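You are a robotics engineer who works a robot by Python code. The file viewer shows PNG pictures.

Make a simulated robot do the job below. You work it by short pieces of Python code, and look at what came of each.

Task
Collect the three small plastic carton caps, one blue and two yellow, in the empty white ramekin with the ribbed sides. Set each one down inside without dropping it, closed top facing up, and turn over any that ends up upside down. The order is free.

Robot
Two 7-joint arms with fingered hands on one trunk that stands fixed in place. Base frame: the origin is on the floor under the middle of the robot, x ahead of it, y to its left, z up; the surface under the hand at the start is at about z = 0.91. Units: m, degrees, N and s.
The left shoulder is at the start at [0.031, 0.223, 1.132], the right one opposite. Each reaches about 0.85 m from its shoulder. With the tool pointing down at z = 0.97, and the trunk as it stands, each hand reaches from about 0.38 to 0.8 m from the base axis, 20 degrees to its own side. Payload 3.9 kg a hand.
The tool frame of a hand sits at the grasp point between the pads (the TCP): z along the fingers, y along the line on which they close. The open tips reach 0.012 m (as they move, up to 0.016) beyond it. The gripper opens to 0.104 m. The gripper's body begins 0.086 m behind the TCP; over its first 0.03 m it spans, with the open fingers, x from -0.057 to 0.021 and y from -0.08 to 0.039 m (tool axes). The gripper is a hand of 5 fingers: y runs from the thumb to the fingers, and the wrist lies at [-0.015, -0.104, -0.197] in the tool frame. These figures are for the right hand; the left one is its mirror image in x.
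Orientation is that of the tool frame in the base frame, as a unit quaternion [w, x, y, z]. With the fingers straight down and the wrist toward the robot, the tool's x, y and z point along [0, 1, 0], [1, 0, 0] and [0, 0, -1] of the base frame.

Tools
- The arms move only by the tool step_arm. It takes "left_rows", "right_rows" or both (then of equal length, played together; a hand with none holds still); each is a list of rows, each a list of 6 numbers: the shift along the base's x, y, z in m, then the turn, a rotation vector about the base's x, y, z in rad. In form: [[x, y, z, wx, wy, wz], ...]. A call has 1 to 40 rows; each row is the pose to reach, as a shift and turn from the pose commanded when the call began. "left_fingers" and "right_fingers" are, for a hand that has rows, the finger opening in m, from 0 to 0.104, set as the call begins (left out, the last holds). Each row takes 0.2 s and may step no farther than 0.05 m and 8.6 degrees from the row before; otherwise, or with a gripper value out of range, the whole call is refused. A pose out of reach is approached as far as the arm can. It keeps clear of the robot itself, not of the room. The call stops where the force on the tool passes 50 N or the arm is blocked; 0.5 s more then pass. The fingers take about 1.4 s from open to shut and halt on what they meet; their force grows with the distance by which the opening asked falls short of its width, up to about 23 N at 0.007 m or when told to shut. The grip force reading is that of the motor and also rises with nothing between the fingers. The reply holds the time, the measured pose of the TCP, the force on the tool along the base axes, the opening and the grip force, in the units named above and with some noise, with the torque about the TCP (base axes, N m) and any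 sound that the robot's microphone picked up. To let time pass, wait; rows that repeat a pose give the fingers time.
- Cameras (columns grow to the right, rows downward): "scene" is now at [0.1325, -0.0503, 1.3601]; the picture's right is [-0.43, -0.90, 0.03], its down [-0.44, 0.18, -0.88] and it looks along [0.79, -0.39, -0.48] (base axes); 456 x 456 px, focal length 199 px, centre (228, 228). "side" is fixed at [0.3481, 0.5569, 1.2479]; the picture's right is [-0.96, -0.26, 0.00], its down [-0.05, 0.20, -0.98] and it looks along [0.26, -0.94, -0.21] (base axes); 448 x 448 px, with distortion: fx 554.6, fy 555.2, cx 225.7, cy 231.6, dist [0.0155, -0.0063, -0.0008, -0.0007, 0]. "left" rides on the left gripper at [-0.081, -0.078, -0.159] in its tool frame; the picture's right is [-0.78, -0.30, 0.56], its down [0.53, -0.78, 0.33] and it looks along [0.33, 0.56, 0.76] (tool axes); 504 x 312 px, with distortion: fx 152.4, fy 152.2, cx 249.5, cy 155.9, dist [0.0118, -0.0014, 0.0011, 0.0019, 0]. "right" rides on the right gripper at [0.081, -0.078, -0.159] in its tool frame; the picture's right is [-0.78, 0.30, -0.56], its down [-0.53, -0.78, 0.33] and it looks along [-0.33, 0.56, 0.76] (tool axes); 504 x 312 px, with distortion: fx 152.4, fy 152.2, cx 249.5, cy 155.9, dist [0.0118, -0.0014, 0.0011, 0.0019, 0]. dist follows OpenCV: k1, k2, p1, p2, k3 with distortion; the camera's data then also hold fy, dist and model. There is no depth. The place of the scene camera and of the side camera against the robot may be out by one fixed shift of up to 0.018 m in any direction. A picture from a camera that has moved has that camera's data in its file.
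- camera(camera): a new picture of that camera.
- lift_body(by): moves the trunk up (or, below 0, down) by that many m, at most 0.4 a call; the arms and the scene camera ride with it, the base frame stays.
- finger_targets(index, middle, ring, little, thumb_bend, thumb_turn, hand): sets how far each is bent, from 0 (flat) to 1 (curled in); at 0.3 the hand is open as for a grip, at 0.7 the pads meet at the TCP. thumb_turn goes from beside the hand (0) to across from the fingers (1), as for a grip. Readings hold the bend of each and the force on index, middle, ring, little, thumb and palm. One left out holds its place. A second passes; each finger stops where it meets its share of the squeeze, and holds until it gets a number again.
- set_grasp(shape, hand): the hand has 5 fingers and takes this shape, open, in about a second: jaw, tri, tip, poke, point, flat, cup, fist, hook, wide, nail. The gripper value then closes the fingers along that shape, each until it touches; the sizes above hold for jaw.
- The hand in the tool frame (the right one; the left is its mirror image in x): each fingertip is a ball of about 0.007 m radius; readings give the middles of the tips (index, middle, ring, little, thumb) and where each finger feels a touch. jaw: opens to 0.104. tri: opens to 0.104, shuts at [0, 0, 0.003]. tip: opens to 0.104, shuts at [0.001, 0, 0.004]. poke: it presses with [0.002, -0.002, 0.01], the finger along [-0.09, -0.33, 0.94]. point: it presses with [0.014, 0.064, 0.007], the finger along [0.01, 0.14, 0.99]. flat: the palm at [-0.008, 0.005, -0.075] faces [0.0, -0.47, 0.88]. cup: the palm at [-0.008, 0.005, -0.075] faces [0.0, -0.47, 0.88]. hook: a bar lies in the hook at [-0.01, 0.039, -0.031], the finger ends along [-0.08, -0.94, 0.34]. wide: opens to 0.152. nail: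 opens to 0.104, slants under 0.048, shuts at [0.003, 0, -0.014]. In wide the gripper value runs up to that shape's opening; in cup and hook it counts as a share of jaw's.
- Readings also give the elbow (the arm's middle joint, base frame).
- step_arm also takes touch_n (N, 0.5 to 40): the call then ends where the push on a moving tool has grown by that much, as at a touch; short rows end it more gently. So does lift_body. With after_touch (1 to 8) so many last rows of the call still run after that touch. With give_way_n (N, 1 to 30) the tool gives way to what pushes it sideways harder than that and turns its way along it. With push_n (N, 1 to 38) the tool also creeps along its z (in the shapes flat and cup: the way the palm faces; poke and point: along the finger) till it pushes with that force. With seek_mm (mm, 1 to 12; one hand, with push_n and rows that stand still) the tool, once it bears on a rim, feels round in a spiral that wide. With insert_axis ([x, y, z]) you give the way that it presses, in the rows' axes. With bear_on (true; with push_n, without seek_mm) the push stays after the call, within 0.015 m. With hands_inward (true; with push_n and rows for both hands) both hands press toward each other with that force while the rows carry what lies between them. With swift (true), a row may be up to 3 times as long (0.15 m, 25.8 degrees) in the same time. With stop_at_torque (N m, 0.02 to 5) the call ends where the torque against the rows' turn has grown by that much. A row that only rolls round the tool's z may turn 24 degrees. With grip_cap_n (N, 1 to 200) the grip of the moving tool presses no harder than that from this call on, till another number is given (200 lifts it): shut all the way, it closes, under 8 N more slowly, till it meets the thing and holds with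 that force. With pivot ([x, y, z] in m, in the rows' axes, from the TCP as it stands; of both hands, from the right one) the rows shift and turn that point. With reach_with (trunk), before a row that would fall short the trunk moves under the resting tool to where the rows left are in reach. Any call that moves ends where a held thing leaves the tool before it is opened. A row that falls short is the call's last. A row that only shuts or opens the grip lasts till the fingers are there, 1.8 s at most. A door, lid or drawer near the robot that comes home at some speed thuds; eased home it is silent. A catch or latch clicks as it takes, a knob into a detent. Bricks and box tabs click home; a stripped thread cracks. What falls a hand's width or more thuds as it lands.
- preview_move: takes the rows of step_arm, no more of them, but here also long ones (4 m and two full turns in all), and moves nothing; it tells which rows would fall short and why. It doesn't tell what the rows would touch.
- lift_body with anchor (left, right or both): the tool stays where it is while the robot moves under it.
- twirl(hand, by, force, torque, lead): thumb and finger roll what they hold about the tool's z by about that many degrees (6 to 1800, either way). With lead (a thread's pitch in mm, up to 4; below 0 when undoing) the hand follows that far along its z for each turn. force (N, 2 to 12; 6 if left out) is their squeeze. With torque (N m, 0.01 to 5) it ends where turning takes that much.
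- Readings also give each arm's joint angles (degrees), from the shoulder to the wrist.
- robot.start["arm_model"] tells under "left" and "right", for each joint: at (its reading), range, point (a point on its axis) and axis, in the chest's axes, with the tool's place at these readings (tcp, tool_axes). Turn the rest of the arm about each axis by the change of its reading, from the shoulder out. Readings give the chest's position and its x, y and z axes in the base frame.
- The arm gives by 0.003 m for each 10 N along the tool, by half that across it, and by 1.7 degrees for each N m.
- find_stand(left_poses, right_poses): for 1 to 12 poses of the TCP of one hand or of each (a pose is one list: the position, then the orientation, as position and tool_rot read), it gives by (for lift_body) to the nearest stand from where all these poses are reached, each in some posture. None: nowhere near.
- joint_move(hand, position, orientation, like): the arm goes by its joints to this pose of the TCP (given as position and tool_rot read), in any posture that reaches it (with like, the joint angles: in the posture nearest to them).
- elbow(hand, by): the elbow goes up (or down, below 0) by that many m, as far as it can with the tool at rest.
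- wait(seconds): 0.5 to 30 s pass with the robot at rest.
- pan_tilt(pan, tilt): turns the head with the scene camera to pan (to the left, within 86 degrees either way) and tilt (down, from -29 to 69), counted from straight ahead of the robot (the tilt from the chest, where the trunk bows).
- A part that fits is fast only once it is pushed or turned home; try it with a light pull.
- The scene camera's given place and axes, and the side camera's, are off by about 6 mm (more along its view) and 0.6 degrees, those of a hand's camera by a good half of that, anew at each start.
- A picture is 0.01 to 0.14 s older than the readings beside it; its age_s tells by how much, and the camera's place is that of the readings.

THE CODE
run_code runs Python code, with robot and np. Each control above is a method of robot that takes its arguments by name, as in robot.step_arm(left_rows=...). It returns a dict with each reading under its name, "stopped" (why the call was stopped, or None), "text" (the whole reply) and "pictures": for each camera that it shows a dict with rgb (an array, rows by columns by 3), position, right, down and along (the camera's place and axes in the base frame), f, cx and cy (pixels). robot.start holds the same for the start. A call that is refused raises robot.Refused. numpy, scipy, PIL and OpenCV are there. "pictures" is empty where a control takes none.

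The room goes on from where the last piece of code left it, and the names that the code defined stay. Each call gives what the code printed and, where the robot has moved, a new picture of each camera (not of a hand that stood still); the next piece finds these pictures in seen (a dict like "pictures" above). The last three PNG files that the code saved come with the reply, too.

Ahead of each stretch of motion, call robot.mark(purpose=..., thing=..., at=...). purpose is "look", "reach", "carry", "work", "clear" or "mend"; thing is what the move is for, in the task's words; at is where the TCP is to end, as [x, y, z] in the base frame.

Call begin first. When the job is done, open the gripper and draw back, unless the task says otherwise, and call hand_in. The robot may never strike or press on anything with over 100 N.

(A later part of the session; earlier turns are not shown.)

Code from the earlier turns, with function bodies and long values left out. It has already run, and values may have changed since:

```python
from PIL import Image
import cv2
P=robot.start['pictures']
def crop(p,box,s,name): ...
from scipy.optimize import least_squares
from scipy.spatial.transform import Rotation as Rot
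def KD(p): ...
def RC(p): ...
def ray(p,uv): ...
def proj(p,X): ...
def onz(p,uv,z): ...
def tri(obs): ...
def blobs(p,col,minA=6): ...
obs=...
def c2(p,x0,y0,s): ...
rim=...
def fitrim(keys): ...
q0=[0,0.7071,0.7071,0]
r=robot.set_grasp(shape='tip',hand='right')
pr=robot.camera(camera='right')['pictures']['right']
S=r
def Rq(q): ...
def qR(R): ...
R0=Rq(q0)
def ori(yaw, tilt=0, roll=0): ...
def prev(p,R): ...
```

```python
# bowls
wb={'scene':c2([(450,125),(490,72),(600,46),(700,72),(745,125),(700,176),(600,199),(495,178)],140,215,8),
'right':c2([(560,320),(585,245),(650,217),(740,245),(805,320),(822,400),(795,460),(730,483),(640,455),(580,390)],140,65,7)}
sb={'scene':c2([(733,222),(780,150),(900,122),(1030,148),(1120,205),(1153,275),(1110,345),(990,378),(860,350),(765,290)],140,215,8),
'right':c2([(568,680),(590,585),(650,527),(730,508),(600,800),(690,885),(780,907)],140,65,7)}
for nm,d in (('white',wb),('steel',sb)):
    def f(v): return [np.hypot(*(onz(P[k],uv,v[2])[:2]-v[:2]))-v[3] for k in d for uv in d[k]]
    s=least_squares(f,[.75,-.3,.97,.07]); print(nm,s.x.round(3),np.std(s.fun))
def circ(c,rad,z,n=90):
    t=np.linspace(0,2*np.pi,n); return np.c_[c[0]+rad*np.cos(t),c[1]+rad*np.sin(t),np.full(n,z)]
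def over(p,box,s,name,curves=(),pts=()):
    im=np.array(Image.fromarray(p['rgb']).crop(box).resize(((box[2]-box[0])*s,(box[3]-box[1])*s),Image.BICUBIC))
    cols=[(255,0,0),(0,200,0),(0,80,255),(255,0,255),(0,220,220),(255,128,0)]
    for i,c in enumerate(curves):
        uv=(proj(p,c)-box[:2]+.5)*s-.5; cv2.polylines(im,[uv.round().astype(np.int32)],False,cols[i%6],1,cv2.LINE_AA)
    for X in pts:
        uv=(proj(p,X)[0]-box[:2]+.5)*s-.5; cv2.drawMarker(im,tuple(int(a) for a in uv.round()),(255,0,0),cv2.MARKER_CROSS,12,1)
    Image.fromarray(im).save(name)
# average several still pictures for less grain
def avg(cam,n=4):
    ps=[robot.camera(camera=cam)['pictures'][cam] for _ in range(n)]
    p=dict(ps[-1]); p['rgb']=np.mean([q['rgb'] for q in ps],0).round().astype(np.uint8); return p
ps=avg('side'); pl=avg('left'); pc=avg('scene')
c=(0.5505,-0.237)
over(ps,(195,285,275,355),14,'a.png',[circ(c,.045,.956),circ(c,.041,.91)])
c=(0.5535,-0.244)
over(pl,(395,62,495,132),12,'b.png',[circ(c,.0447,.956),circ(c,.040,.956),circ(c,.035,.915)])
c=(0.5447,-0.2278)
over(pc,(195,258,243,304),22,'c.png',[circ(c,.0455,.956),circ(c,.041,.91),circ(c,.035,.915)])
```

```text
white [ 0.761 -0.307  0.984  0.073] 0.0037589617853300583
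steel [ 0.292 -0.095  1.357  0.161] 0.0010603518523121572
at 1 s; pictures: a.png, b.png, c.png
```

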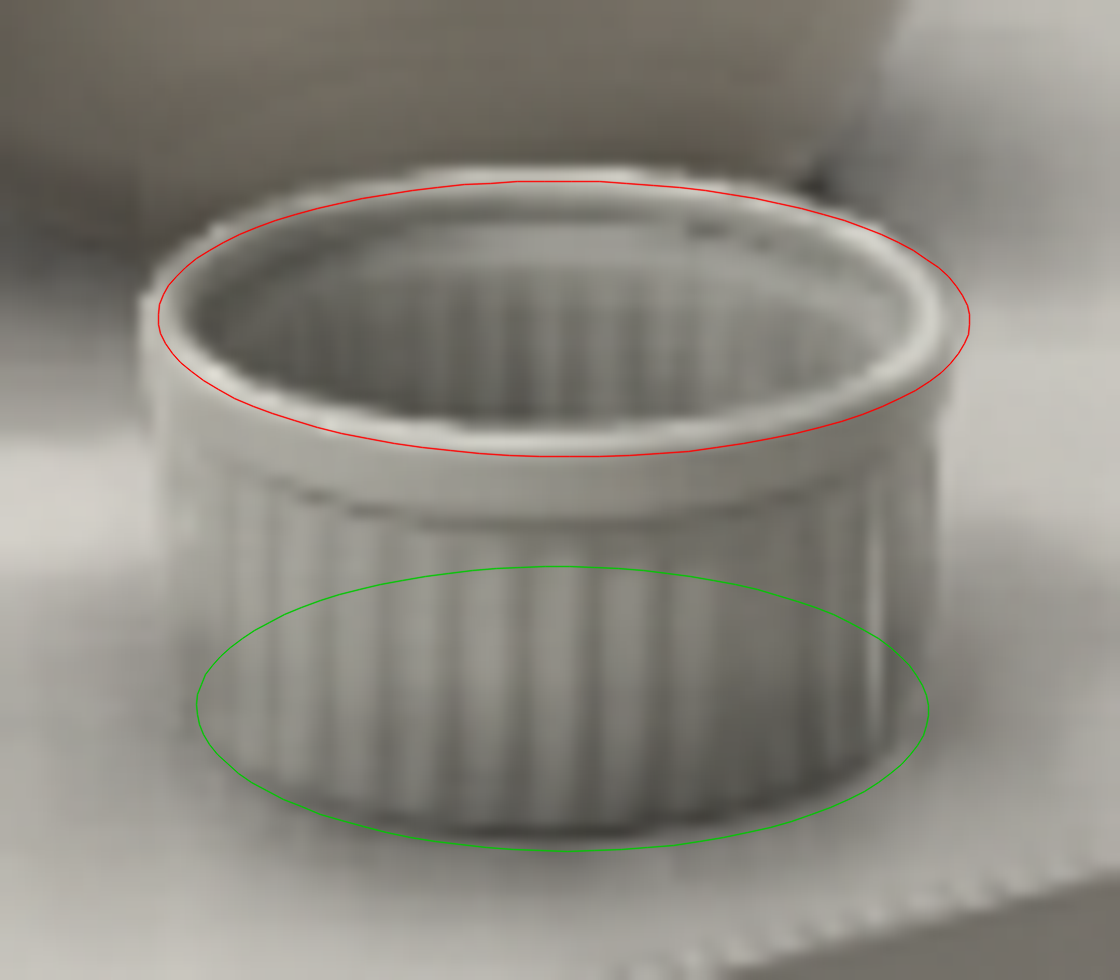

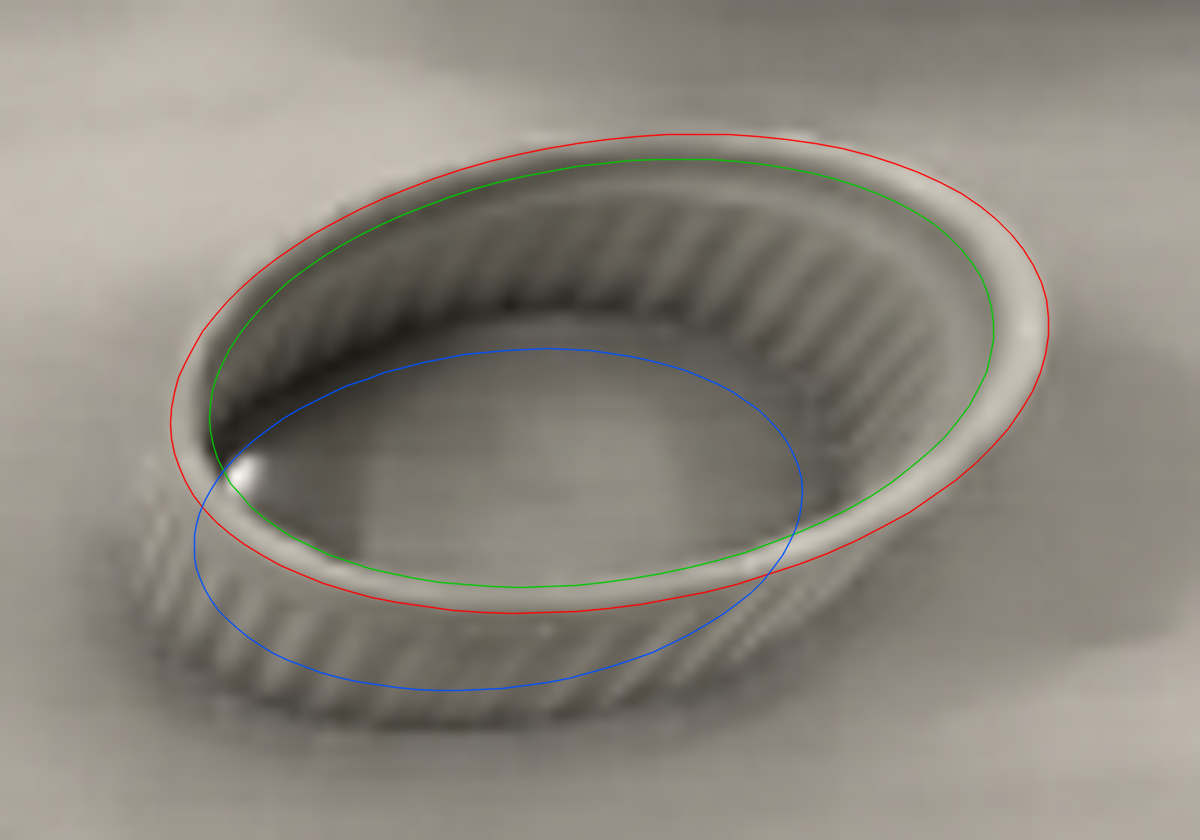

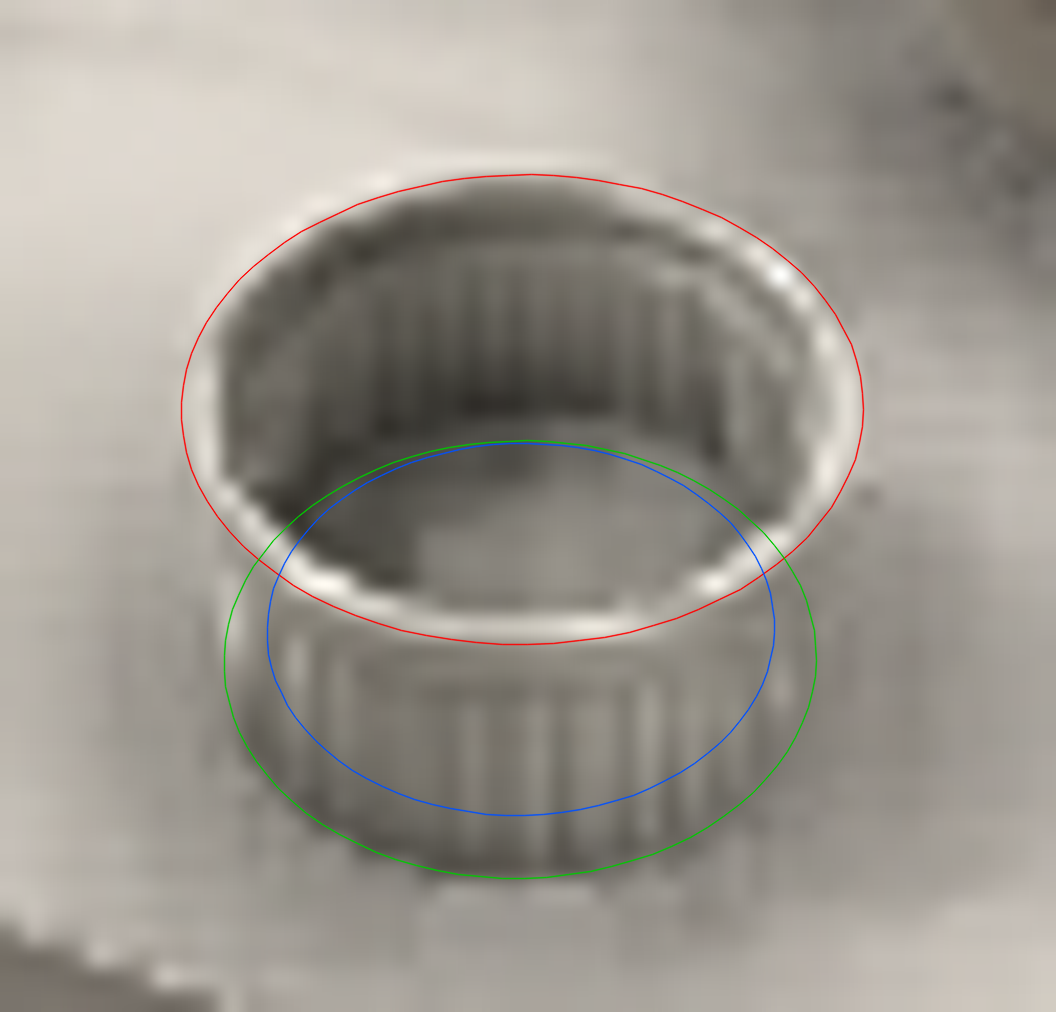

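```python
def f(v): return [np.hypot(*(onz(P[k],uv,v[2])[:2]-v[:2]))-v[3] for k in sb for uv in sb[k]]
s=least_squares(f,[.62,-.39,.99,.08],bounds=([0,-1,.95,.03],[1,0,1.03,.12])); print('steel',s.x.round(3),np.std(s.fun))
def short(t):
    l=t.split('\n')[0]
    return 'ok' if 'every row' in l else l[l.find('(row')+7:][:130]
for n,p in (('y1',[0.778,-0.108,0.921]),('y2',[0.722,-0.191,0.921]),('b',[0.694,-0.136,0.921]),('ram',[0.548,-0.237,0.928])):
    for roll in (0,20,-20):
        for yaw in (-45,-25,-10,10,30):
            print(n,'roll',roll,'yaw',yaw,short(prev(p,ori(yaw,0,roll))))
print(ori(0,0,20).as_matrix().round(2))
```

```text
steel [ 0.622 -0.411  0.974  0.095] 0.0036206559148823127
y1 roll 0 yaw -45  the arm is stretched; short by 0.06 m and 5.0 degrees; no clear posture reaches the last pose from here; with reach_with the robo
y1 roll 0 yaw -25  the arm is stretched; short by 0.035 m and 2.0 degrees; the last pose is in reach with the trunk moved by -0.1 m; with reach_with
y1 roll 0 yaw -10  the arm is stretched; short by 0.024 m and 1.0 degrees; the last pose is in reach with the trunk moved by -0.1 m; with reach_with
y1 roll 0 yaw 10  joint 7 at its end (1 is at the shoulder); short by 0.028 m and 1.0 degrees; the last pose is in reach with the trunk moved by -0
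y1 roll 0 yaw 30  joint 7 at its end (1 is at the shoulder); short by 0.112 m and 7.0 degrees; the last pose is in reach with the trunk moved by -0
y1 roll 20 yaw -45 ok
y1 roll 20 yaw -25 ok
y1 roll 20 yaw -10 ok
y1 roll 20 yaw 10  joint 7 at its end (1 is at the shoulder); short by 0.045 m and 2.0 degrees; the last pose is in reach with the trunk moved by -0
y1 roll 20 yaw 30  joint 7 at its end (1 is at the shoulder); short by 0.145 m and 12.0 degrees; no clear posture reaches the last pose from here; w
y1 roll -20 yaw -45  the arm is stretched; short by 0.108 m and 12.0 degrees; no clear posture reaches the last pose from here; with reach_with the ro
y1 roll -20 yaw -25  the arm is stretched; short by 0.079 m and 5.0 degrees; no clear posture reaches the last pose from here; with reach_with the rob
y1 roll -20 yaw -10  the arm is stretched; short by 0.055 m and 2.0 degrees; the last pose is in reach with the trunk moved by -0.2 m; with reach_with
y1 roll -20 yaw 10  joint 7 at its end (1 is at the shoulder); short by 0.024 m and 1.0 degrees; the last pose is in reach with the trunk moved by -0
y1 roll -20 yaw 30  joint 7 at its end (1 is at the shoulder); short by 0.054 m and 5.0 degrees; the last pose is in reach with the trunk moved by -0
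y2 roll 0 yaw -45 ok
y2 roll 0 yaw -25 ok
y2 roll 0 yaw -10 ok
y2 roll 0 yaw 10 ok
y2 roll 0 yaw 30  joint 7 at its end (1 is at the shoulder); short by 0.083 m and 7.0 degrees; another posture of the arm reaches the last pose; wi
y2 roll 20 yaw -45 ok
y2 roll 20 yaw -25 ok
y2 roll 20 yaw -10 ok
y2 roll 20 yaw 10  joint 7 at its end (1 is at the shoulder); short by 0.003 m and 0.0 degrees; another posture of the arm reaches the last pose; wi
y2 roll 20 yaw 30  joint 7 at its end (1 is at the shoulder); short by 0.122 m and 11.0 degrees; the last pose is in reach with the trunk moved by -
y2 roll -20 yaw -45  the arm is stretched; short by 0.035 m and 4.0 degrees; the last pose is in reach with the trunk moved by -0.15 m; with reach_wit
y2 roll -20 yaw -25 ok
y2 roll -20 yaw -10 ok
y2 roll -20 yaw 10 ok
y2 roll -20 yaw 30 ok
b roll 0 yaw -45 ok
b roll 0 yaw -25 ok
b roll 0 yaw -10 ok
b roll 0 yaw 10 ok
b roll 0 yaw 30  joint 7 at its end (1 is at the shoulder); short by 0.026 m and 2.0 degrees; another posture of the arm reaches the last pose; wi
b roll 20 yaw -45 ok
b roll 20 yaw -25 ok
b roll 20 yaw -10 ok
b roll 20 yaw 10 ok
b roll 20 yaw 30  joint 7 at its end (1 is at the shoulder); short by 0.078 m and 7.0 degrees; another posture of the arm reaches the last pose; wi
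b roll -20 yaw -45  the arm is stretched; short by 0.024 m and 3.0 degrees; the last pose is in reach with the trunk moved by -0.1 m; with reach_with
b roll -20 yaw -25 ok
b roll -20 yaw -10 ok
b roll -20 yaw 10 ok
b roll -20 yaw 30 ok
ram roll 0 yaw -45 ok
ram roll 0 yaw -25 ok
ram roll 0 yaw -10 ok
ram roll 0 yaw 10 ok
ram roll 0 yaw 30 ok
ram roll 20 yaw -45 ok
ram roll 20 yaw -25 ok
ram roll 20 yaw -10 ok
ram roll 20 yaw 10 ok
ram roll 20 yaw 30  joint 7 at its end (1 is at the shoulder); short by 0.028 m and 4.0 degrees; another posture of the arm reaches the last pose; wi
ram roll -20 yaw -45 ok
ram roll -20 yaw -25 ok
ram roll -20 yaw -10 ok
ram roll -20 yaw 10 ok
ram roll -20 yaw 30 ok
[[ 0.    1.    0.  ]
 [ 0.94  0.    0.34]
 [ 0.34  0.   -0.94]]
at 1 s; pictures: scene, side
```

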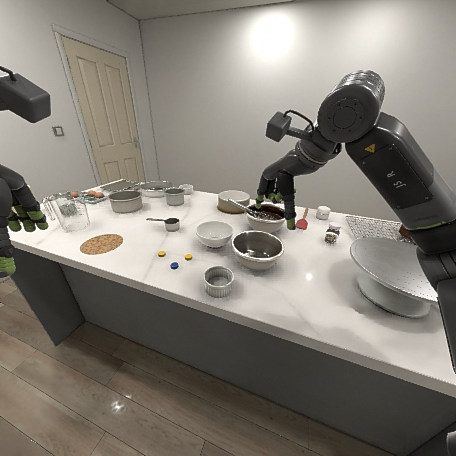

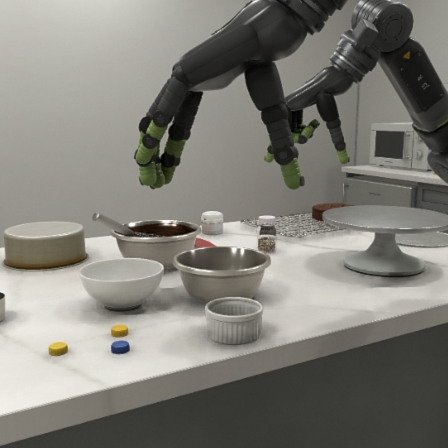

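```python
from scipy.spatial.transform import Slerp
from scipy.interpolate import PchipInterpolator
cmd={'right':[np.array(S['right_position']),Rq(S['right_tool_rot'])],'left':[np.array(S['left_position']),Rq(S['left_tool_rot'])]}
def plan(hand,pts,R=None,step=0.035,rstep=6.0,nmin=2,rfrac=(0,1)):
    p0,Ra=cmd[hand]; R=Ra if R is None else R
    W=np.array([p0]+[np.array(p,float) for p in pts])
    d=np.r_[0,np.cumsum(np.linalg.norm(np.diff(W,axis=0),axis=1)+1e-6)]
    cur=PchipInterpolator(d/d[-1],W,axis=0)
    rv=(R*Ra.inv()).as_rotvec(); ang=np.degrees(np.linalg.norm(rv))
    n=nmin
    while True:
        t=np.arange(1,n+1)/n; s=0.35*t+0.65*(3*t**2-2*t**3)
        Pp=cur(s)-p0; u=np.clip((s-rfrac[0])/(rfrac[1]-rfrac[0]),0,1)
        if np.linalg.norm(np.diff(np.vstack([np.zeros(3),Pp]),axis=0),axis=1).max()<=step and (np.diff(np.r_[0,u])*ang).max()<=rstep: break
        n+=1
    return [list(Pp[i])+list(rv*u[i]) for i in range(n)],W[-1],R
def show(r,hand='right'):
    print('t',r['clock'],'stopped',r['stopped'])
    for k in ('position','tool_rot','ft_force','ft_torque','finger_gap','grip_force','bend','finger forces','fingertips','joint angles'): print('  ',k,r[hand+'_'+k])
    ex=[l for l in r['text'].split('\n') if not l.startswith(('left_','right_','clock','trunk tr','chest ax','head')) or (l.startswith(hand) and l.split(':')[0][len(hand)+1:] not in ('position','tool_rot','ft_force','ft_torque','finger_gap','grip_force','bend','finger forces','fingertips','joint angles','shape','elbow'))]
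    print('  ',ex)
def go(pts,R=None,hand='right',fingers=None,step=0.035,rstep=6.0,nmin=2,rfrac=(0,1),quiet=False,**kw):
    global S
    rows,pe,Re=plan(hand,pts,R,step,rstep,nmin,rfrac)
    a={hand+'_rows':rows}
    if fingers is not None: a[hand+'_fingers']=fingers
    S=robot.step_arm(**a,**kw)
    if S['stopped'] or np.linalg.norm(np.array(S[hand+'_position'])-pe)>0.004: cmd[hand]=[np.array(S[hand+'_position']),Re if not S['stopped'] else Rq(S[hand+'_tool_rot'])]
    else: cmd[hand]=[pe,Re]
    if not quiet: print(len(rows),'rows'); show(S,hand)
    return S
cmd['right'][0]=np.array([0.4603,-0.3216,1.1813])
robot.mark(purpose="reach",thing="blue carton cap",at=[0.694,-0.136,0.921])
go([[0.60,-0.205,1.11],[0.694,-0.136,0.975]],ori(0),fingers=0.040,step=0.042)
ps=avg('side'); pr=avg('right'); pc=avg('scene'); pl=avg('left')
crop(ps,(60,220,200,370),7,'a.png'); crop(pr,(170,90,330,240),6,'b.png'); crop(pc,(140,195,230,285),11,'c.png')
```

```text
12 rows
t 4.6 stopped None
   position [0.6923, -0.1357, 0.9774]
   tool_rot [0.0, 0.708, 0.707, 0.0]
   ft_force [-0.3, 1.3, 0.5]
   ft_torque [0.02, 0.0, -0.03]
   finger_gap 0.04
   grip_force 0.0
   bend [0.54, 0.93, 0.95, 0.96, 0.55, 1.0]
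   finger forces [0.0, 0.1, 0.0, 0.0, 0.0, 0.1]
   fingertips [[-0.0002, 0.0264, 0.0047], [-0.0092, -0.0036, -0.0471], [-0.025, -0.007, -0.0549], [-0.0361, -0.0086, -0.0622], [0.0006, -0.0286, 0.0031]]
   joint angles [90.1, 20.8, -72.4, 61.8, -124.8, 73.4, -140.0]
   ["right joints allow a turn about the tool's z of: [60.0, -20.0]", 'chest position: [-0.0055, 0.0002, 1.1352]']
at 5 s; pictures: scene, right, side, a.png, b.png, c.png
```

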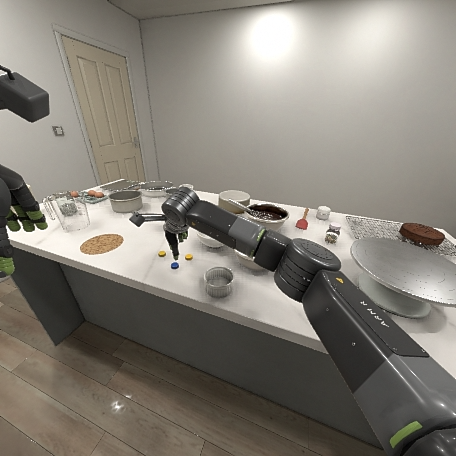

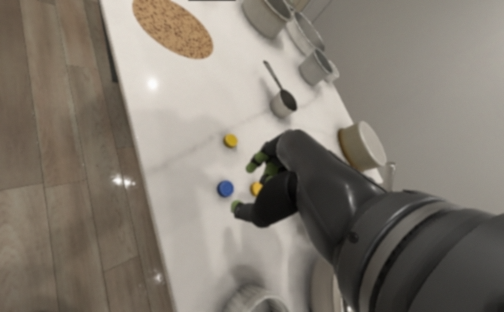

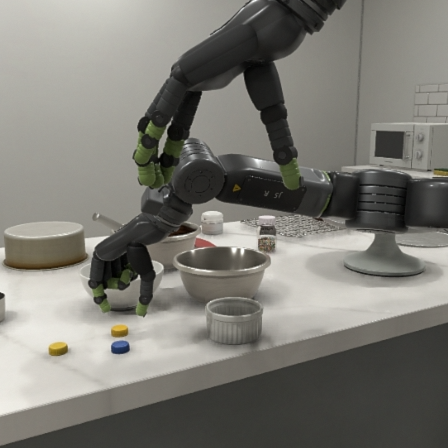

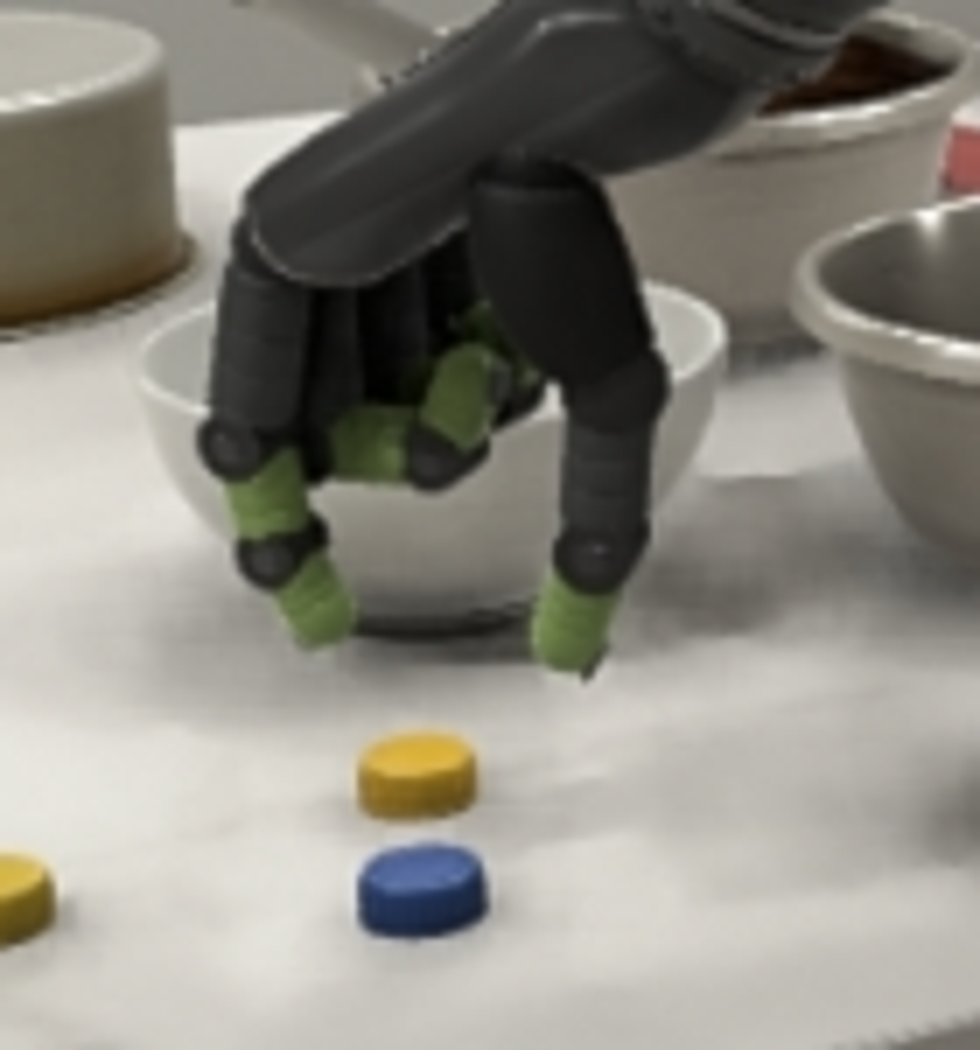

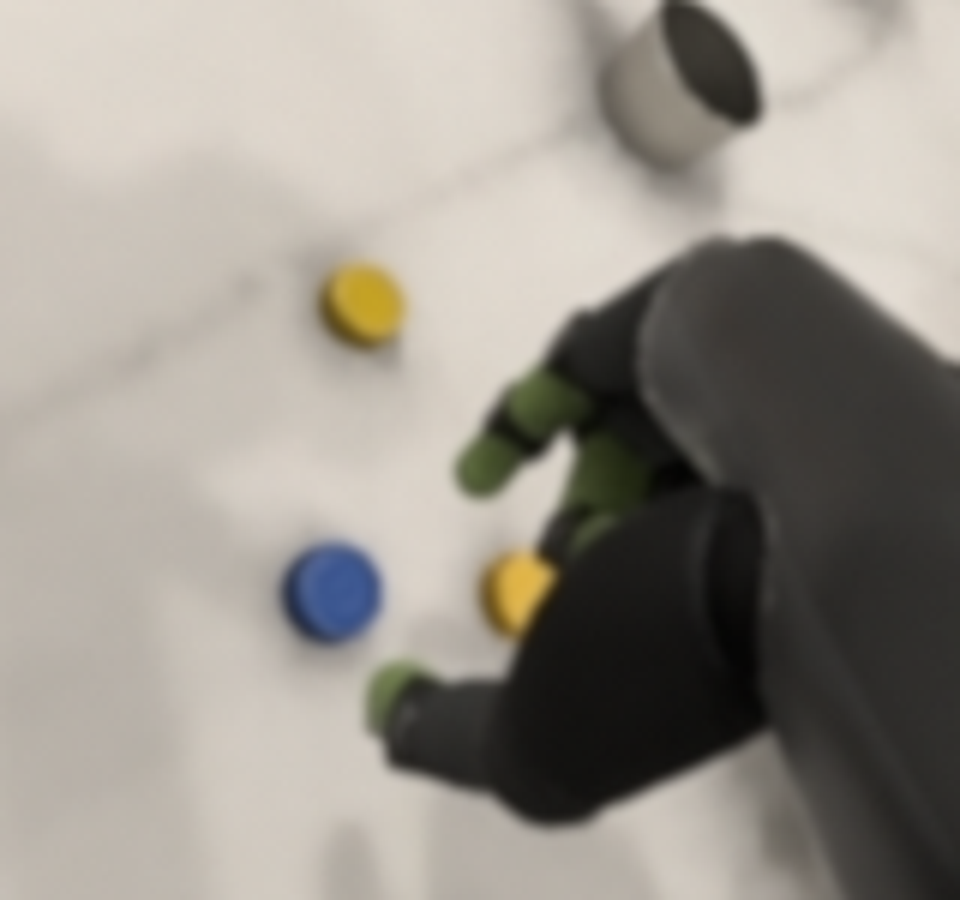

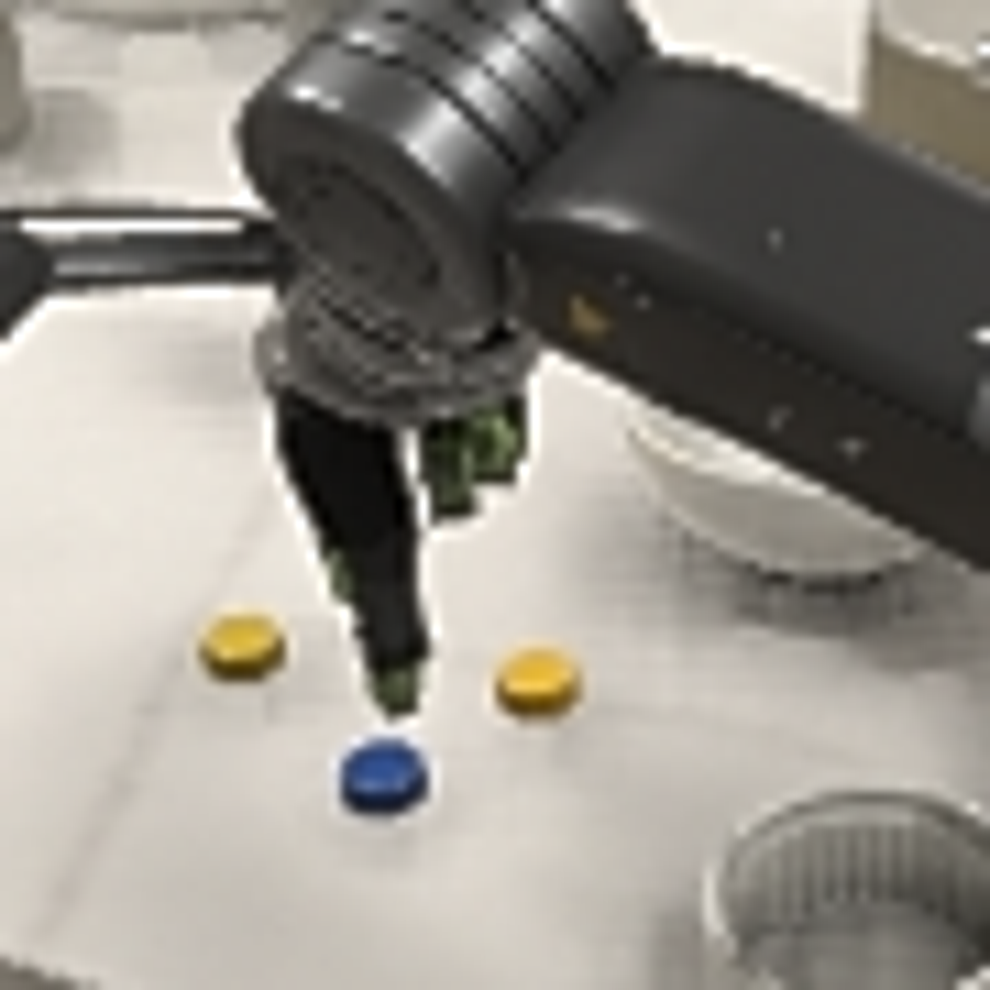

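```python
def tipsW(r,hand='right'):
    return np.array(r[hand+'_position'])+Rq(r[hand+'_tool_rot']).apply(np.array(r[hand+'_fingertips']))
def ball(p,X,rad=0.007):
    d=X-p['position']; d/=np.linalg.norm(d); a=np.cross(d,[0,0,1.]); a/=np.linalg.norm(a); b=np.cross(d,a)
    t=np.linspace(0,2*np.pi,40)[:,None]; return X+rad*(np.cos(t)*a+np.sin(t)*b)
S=robot.camera(camera='side'); print(S.keys())
H1=dict(side=ps,right=pr,scene=pc,left=pl)
S1=robot.preview_move(right_rows=[[0]*6]); print(S1['text'])
T1=np.array([0.6923,-0.1357,0.9774])+Rq([0,0.708,0.707,0]).apply([[-0.0002, 0.0264, 0.0047],[0.0006, -0.0286, 0.0031]])
over(ps,(85,265,165,325),14,'a.png',[ball(ps,X) for X in T1])
over(pr,(210,130,290,220),12,'b.png',[ball(pr,X) for X in T1])
over(pl,(300,30,400,110),10,'c.png',[ball(pl,X) for X in T1])
for k,p in H1.items():
    for col in 'yb': print(k,col,blobs(p,col))
    print(p['position'],p['along'])
```

```text
dict_keys(['stopped', 'text', 'taken', 'pictures'])
every row is in reach
right fingertips at the last pose, as now bent (base frame): [[0.72, -0.135, 0.973], [0.688, -0.144, 1.024], [0.685, -0.16, 1.032], [0.684, -0.171, 1.039], [0.665, -0.135, 0.974]]
side y [(array([441.52, 172.84]), array([435, 172,  13,   3,  25], dtype=int32)), (array([235.92, 187.67]), array([233, 185,   7,   6,  24], dtype=int32)), (array([ 44.88, 263.67]), array([ 10, 257,  72,  10, 158], dtype=int32)), (array([119.35, 330.46]), array([112, 325,  16,  12, 154], dtype=int32)), (array([ 57.74, 348.61]), array([ 49, 343,  18,  12, 180], dtype=int32))]
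side b [(array([119.86, 346.94]), array([112, 341,  17,  12, 172], dtype=int32))]
[0.3481 0.5569 1.2479] [ 0.258  -0.9439 -0.2062]
right y [(array([229.88, 140.58]), array([224, 135,  13,  12, 123], dtype=int32)), (array([343.19, 147.45]), array([339, 134,  12,  29,  42], dtype=int32)), (array([256.12, 188.2 ]), array([251, 182,  12,  14, 117], dtype=int32))]
right b [(array([225.13, 188.39]), array([218, 182,  15,  14, 170], dtype=int32))]
[ 0.6145 -0.054   1.1365] [ 0.5565 -0.3359 -0.76  ]
scene y [(array([161.56, 253.52]), array([159, 251,   6,   6,  27], dtype=int32)), (array([188.38, 256.79]), array([185, 254,   7,   6,  29], dtype=int32)), (array([338.67, 280.67]), array([337, 280,   4,   3,   6], dtype=int32))]
scene b [(array([174.41, 265.07]), array([172, 263,   6,   5,  27], dtype=int32))]
[ 0.1339 -0.0488  1.36  ] [ 0.7866 -0.3899 -0.4787]
left y [(array([450.63,  29.85]), array([446,  28,  10,   4,  27], dtype=int32)), (array([360.07,  78.2 ]), array([358,  75,   5,   7,  30], dtype=int32)), (array([319.14,  88.39]), array([316,  85,   8,   8,  49], dtype=int32))]
left b [(array([343.95,  97.06]), array([340,  93,   9,   9,  64], dtype=int32))]
[0.3995 0.0138 1.3566] [ 0.5547  0.3341 -0.762 ]
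at 5 s; pictures: scene, side, a.png, b.png, c.png
```

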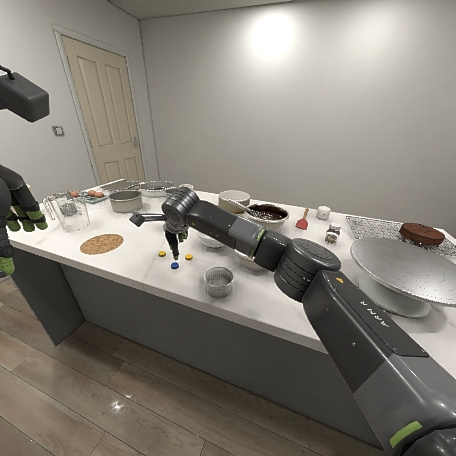

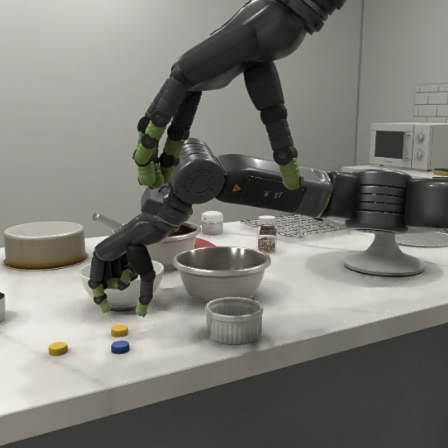

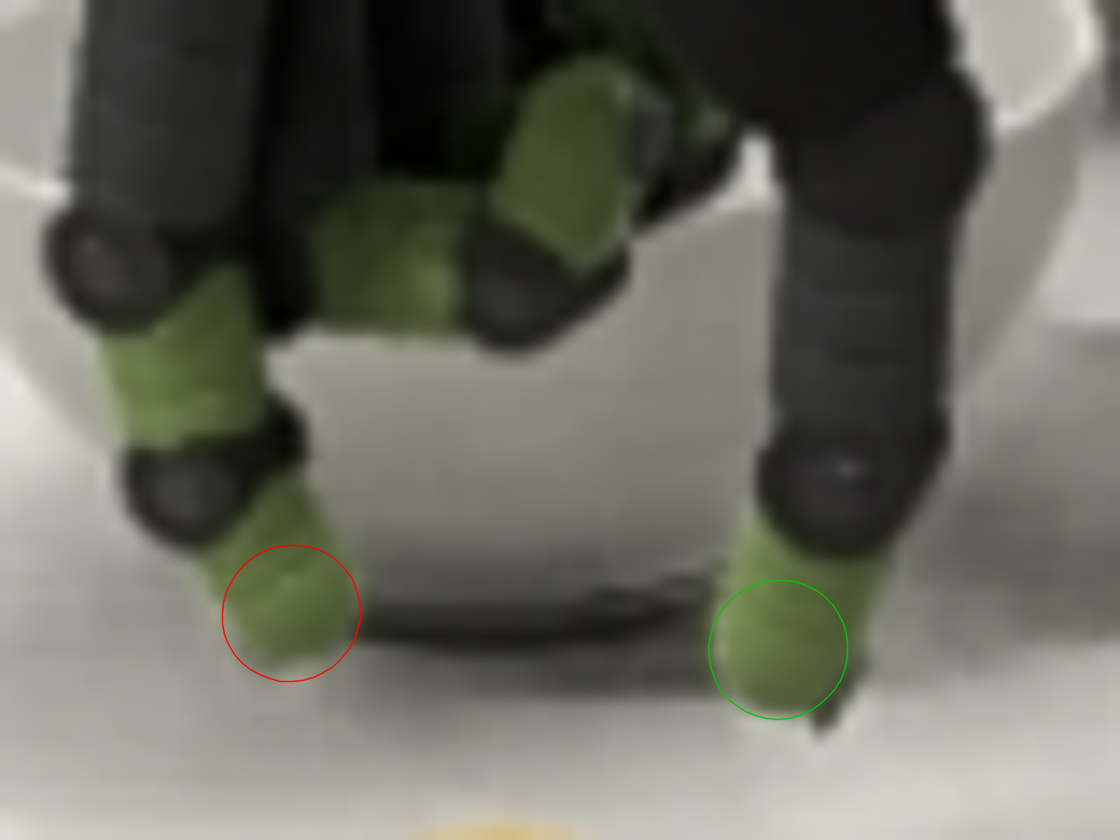

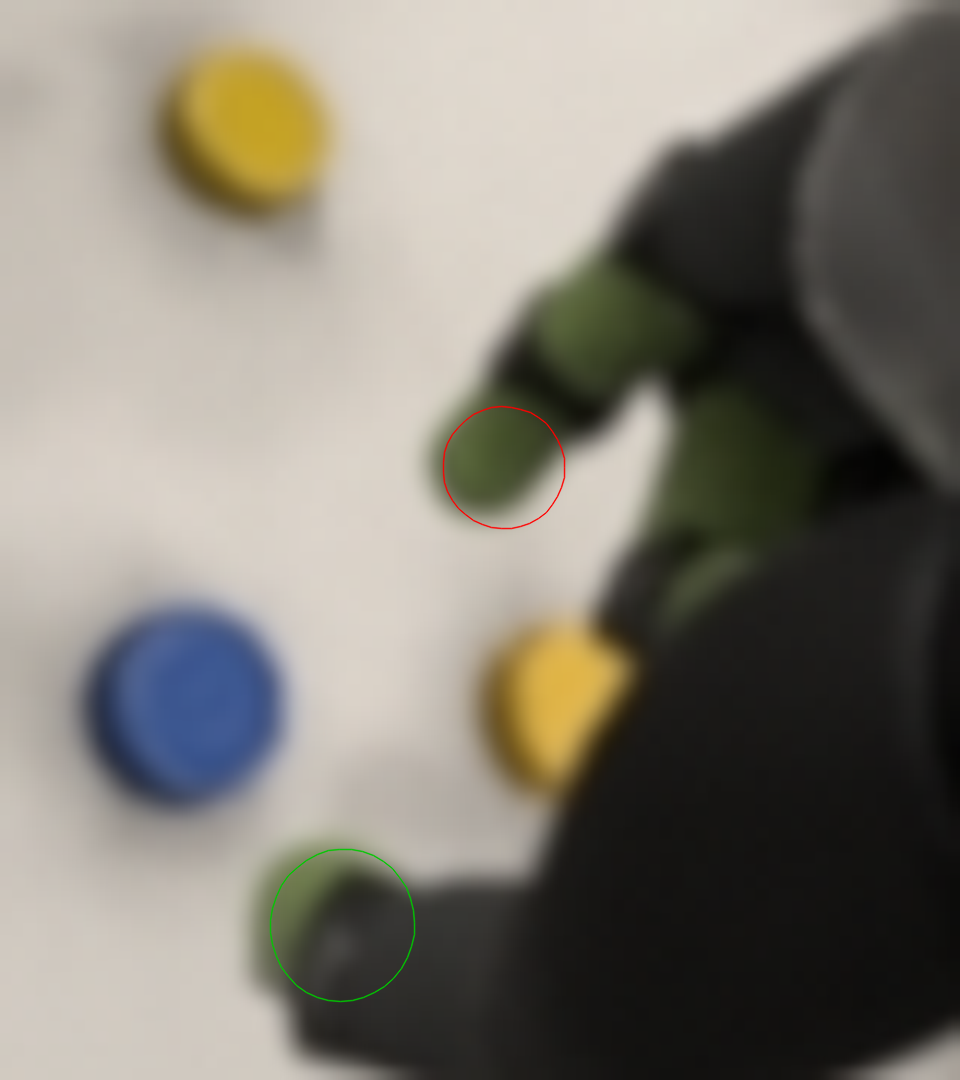

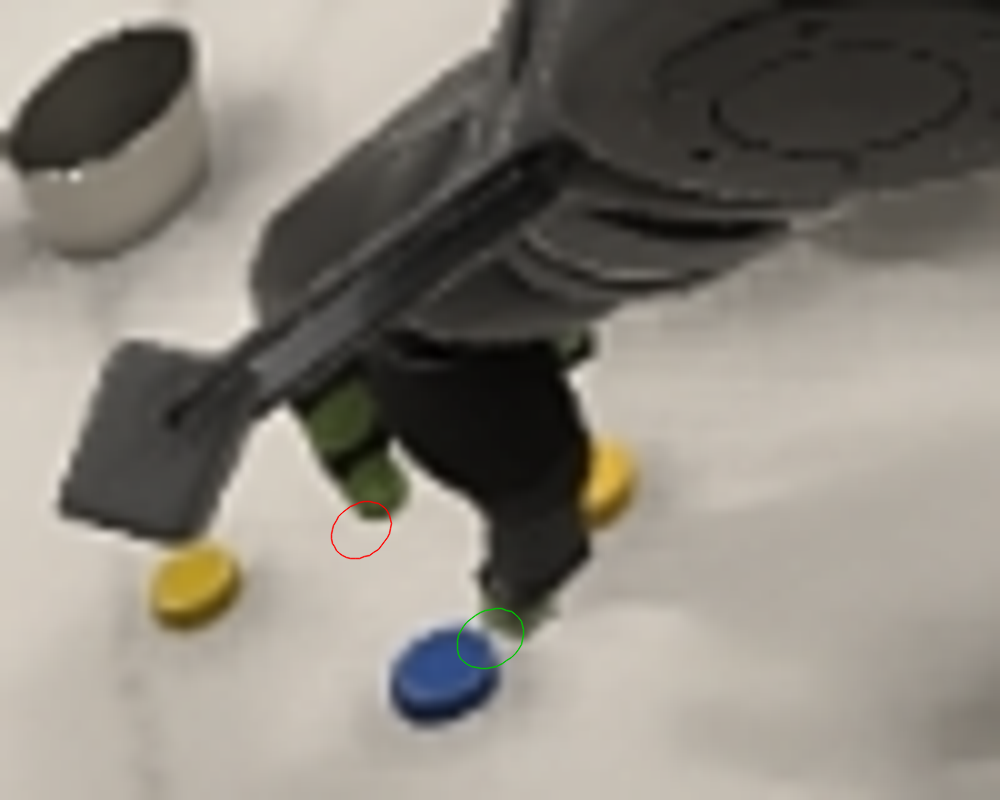

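```python
def adj(p,v):
    R=RC(p); q=dict(p); Rn=Rot.from_rotvec(v[3:]).as_matrix()@R
    q['position']=np.array(p['position'])+R.T@v[:3]; q['right'],q['down'],q['along']=Rn; return q
CAMS=['side','scene','left','right']; CAPS=['y1','y2','b']
capobs=[(k,P[k],n,uv) for n,o in obs.items() for k,uv in o.items()]
capobs+=[('right',H1['right'],'y1',(229.88,140.58)),('right',H1['right'],'b',(225.13,188.39)),('right',H1['right'],'y2',(256.9,188.7)),
 ('left',H1['left'],'y1',(319.14,88.39)),('left',H1['left'],'b',(343.95,97.06))]
known=[]
for k,pts,bx in (('side',[(293,598),(785,640)],(85,265,14)),('right',[(488,458),(325,912)],(210,130,12)),('left',[(377,490),(515,605)],(300,30,10))):
    for X,uv in zip(T1,c2(pts,*bx)): known.append((k,H1[k],X,uv))
known.append(('scene',H1['scene'],T1[1],c2([(396,690)],140,195,11)[0]))
rimobs=[(k,P[k],uv) for k in rim for uv in rim[k]]
def BA():
    def f(v):
        cv={k:v[6*i:6*i+6] for i,k in enumerate(CAMS)}; C={n:np.r_[v[24+2*i:26+2*i],v[30]] for i,n in enumerate(CAPS)}
        r=[]
        for k,p,n,uv in capobs: r+=list((proj(adj(p,cv[k]),C[n])[0]-uv)/0.4)
        for k,p,X,uv in known: r+=list((proj(adj(p,cv[k]),X)[0]-uv)/0.6)
        for k,p,uv in rimobs:
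            q=adj(p,cv[k]); uvs=proj(q,circ(v[31:33],v[34],v[33],360)); r.append(np.min(np.linalg.norm(uvs-uv,axis=1))/1.0)
        for k in CAMS:
            sp,sr=(0.009,0.008) if k in('side','scene') else (0.003,0.005)
            r+=list(cv[k][:3]/sp)+list(cv[k][3:]/sr)
        return np.array(r)
    v0=np.r_[np.zeros(24),.778,-.108,.722,-.191,.694,-.136,.916,.548,-.237,.957,.045]
    s=least_squares(f,v0,x_scale=0.003,diff_step=None); v=s.x
    sd=np.sqrt(np.diag(np.linalg.inv(s.jac.T@s.jac)))
    print('rms',np.sqrt(np.mean(s.fun**2)).round(2)); print('caps',v[24:31].round(4),sd[24:31].round(4)); print('ramekin',v[31:].round(4),sd[31:].round(4))
    return {k:v[6*i:6*i+6] for i,k in enumerate(CAMS)},v
CV,V=BA(); print({k:v.round(4) for k,v in CV.items()})
def prev(p,R):
    row=list(np.array(p)-cmd['right'][0])+list((R*cmd['right'][1].inv()).as_rotvec())
    return robot.preview_move(right_rows=[row])['text']
for yaw in (-100,-90,-75,-60,25,35):
    for roll in (-10,0,10): print(yaw,roll,short(prev(np.array([0.548,-0.237,0.93])+ori(yaw).apply([0,0.02,0]),ori(yaw,0,roll))))
S=robot.set_grasp(shape='poke',hand='right'); show(S)
ps=avg('side'); crop(ps,(60,220,200,370),7,'a.png')
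```

```text
rms 0.51
caps [ 0.7831 -0.1064  0.7266 -0.1912  0.6983 -0.1346  0.914 ] [0.001  0.0009 0.0009 0.001  0.0008 0.0009 0.001 ]
ramekin [ 0.5514 -0.2367  0.953   0.045 ] [0.001  0.0012 0.0013 0.0004]
{'side': array([-0.0004, -0.0039, -0.0008,  0.0071, -0.001 , -0.0041]), 'scene': array([ 0.0028, -0.0041,  0.0054,  0.001 , -0.0039,  0.0011]), 'left': array([-0.0025,  0.0047,  0.0016,  0.0048,  0.003 , -0.002 ]), 'right': array([ 0.0017,  0.002 , -0.0022, -0.0079, -0.0024, -0.0079])}
-100 -10 ok
-100 0 ok
-100 10 ok
-90 -10 ok
-90 0 ok
-90 10 ok
-75 -10 ok
-75 0 ok
-75 10 ok
-60 -10 ok
-60 0 ok
-60 10 ok
25 -10 ok
25 0 ok
25 10 ok
35 -10 ok
35 0  joint 7 at its end (1 is at the shoulder); short by 0.006 m and 1.0 degrees; another posture of the arm reaches the last pose; wi
35 10  joint 7 at its end (1 is at the shoulder); short by 0.026 m and 6.0 degrees; another posture of the arm reaches the last pose; wi
t 6.2 stopped None
   position [0.692, -0.1361, 0.9772]
   tool_rot [0.001, 0.708, 0.707, -0.001]
   ft_force [-0.2, 0.6, 0.9]
   ft_torque [-0.02, -0.01, -0.02]
   finger_gap 0.0003
   grip_force 0.0
   bend [0.66, 0.9, 0.93, 0.93, 1.0, 0.93]
   finger forces [0.0, 0.1, 0.0, 0.0, 0.0, 0.1]
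   fingertips [[0.0011, 0.006, 0.0052], [-0.0093, -0.0031, -0.0434], [-0.0256, -0.0069, -0.0522], [-0.0383, -0.009, -0.0559], [0.011, 0.0016, -0.0373]]
   joint angles [90.0, 20.9, -72.4, 61.9, -124.8, 73.4, -140.0]
   ['chest position: [-0.0056, 0.0002, 1.1352]']
at 6 s; pictures: scene, right, side, a.png
```

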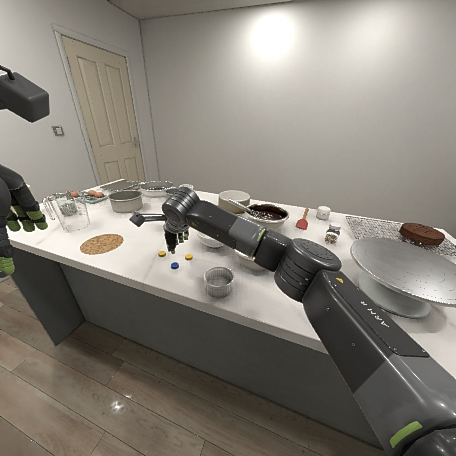

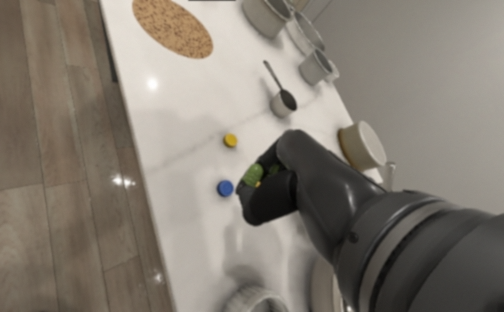

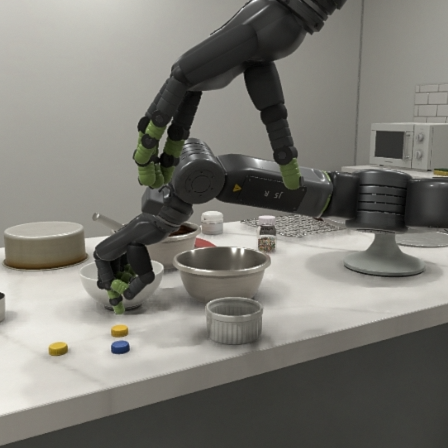

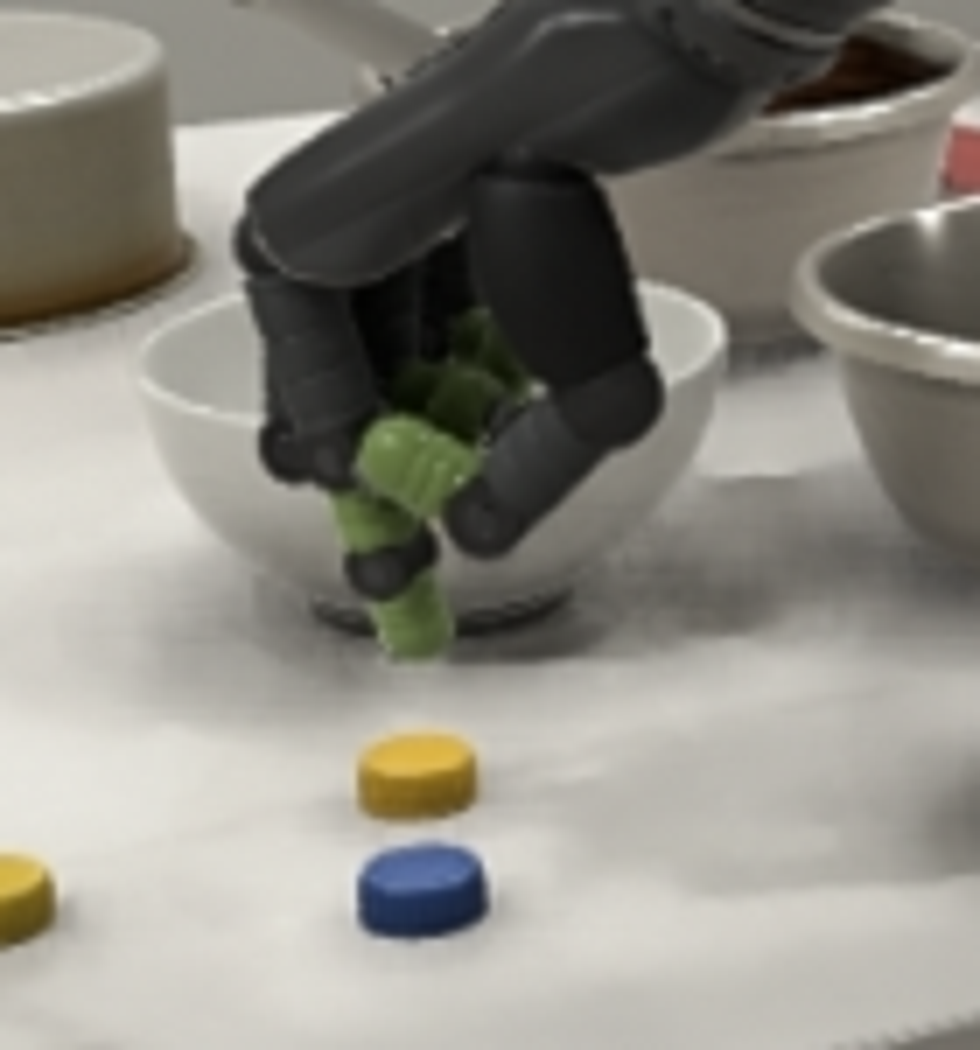

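```python
S=robot.finger_targets(middle=0.15,ring=0.15,little=0.15,thumb_bend=0.42,thumb_turn=1.0,hand='right'); show(S)
ps=avg('side'); pr=avg('right'); pc=avg('scene'); pl=avg('left')
H2=dict(side=ps,right=pr,scene=pc,left=pl); S2=S
T=tipsW(S)
over(adj(ps,CV['side']),(50,230,180,360),8,'a.png',[ball(ps,X) for X in T])
over(adj(pr,CV['right']),(200,110,320,230),8,'b.png',[ball(pr,X) for X in T])
over(adj(pc,CV['scene']),(150,215,210,275),15,'c.png',[ball(pc,X) for X in T])
```

```text
t 7.5 stopped None
   position [0.6921, -0.136, 0.9771]
   tool_rot [0.0, 0.708, 0.707, 0.0]
   ft_force [-0.1, -0.4, 0.6]
   ft_torque [0.04, -0.05, -0.01]
   finger_gap 0.0145
   grip_force 0.1
   bend [0.71, 0.75, 0.78, 0.8, 0.5, 1.0]
   finger forces [0.1, 0.0, 0.0, 0.0, 0.1, 0.0]
   fingertips [[0.0017, -0.0006, 0.003], [-0.01, 0.0122, -0.019], [-0.0275, 0.0057, -0.0263], [-0.0402, 0.0012, -0.0381], [0.0019, -0.0293, -0.0021]]
   joint angles [90.1, 20.9, -72.4, 61.8, -124.8, 73.4, -140.0]
   ['right_mean force: [0.25, 0.05, 0.11]', 'chest position: [-0.0055, 0.0002, 1.1352]']
at 8 s; pictures: scene, right, side, a.png, b.png, c.png
```

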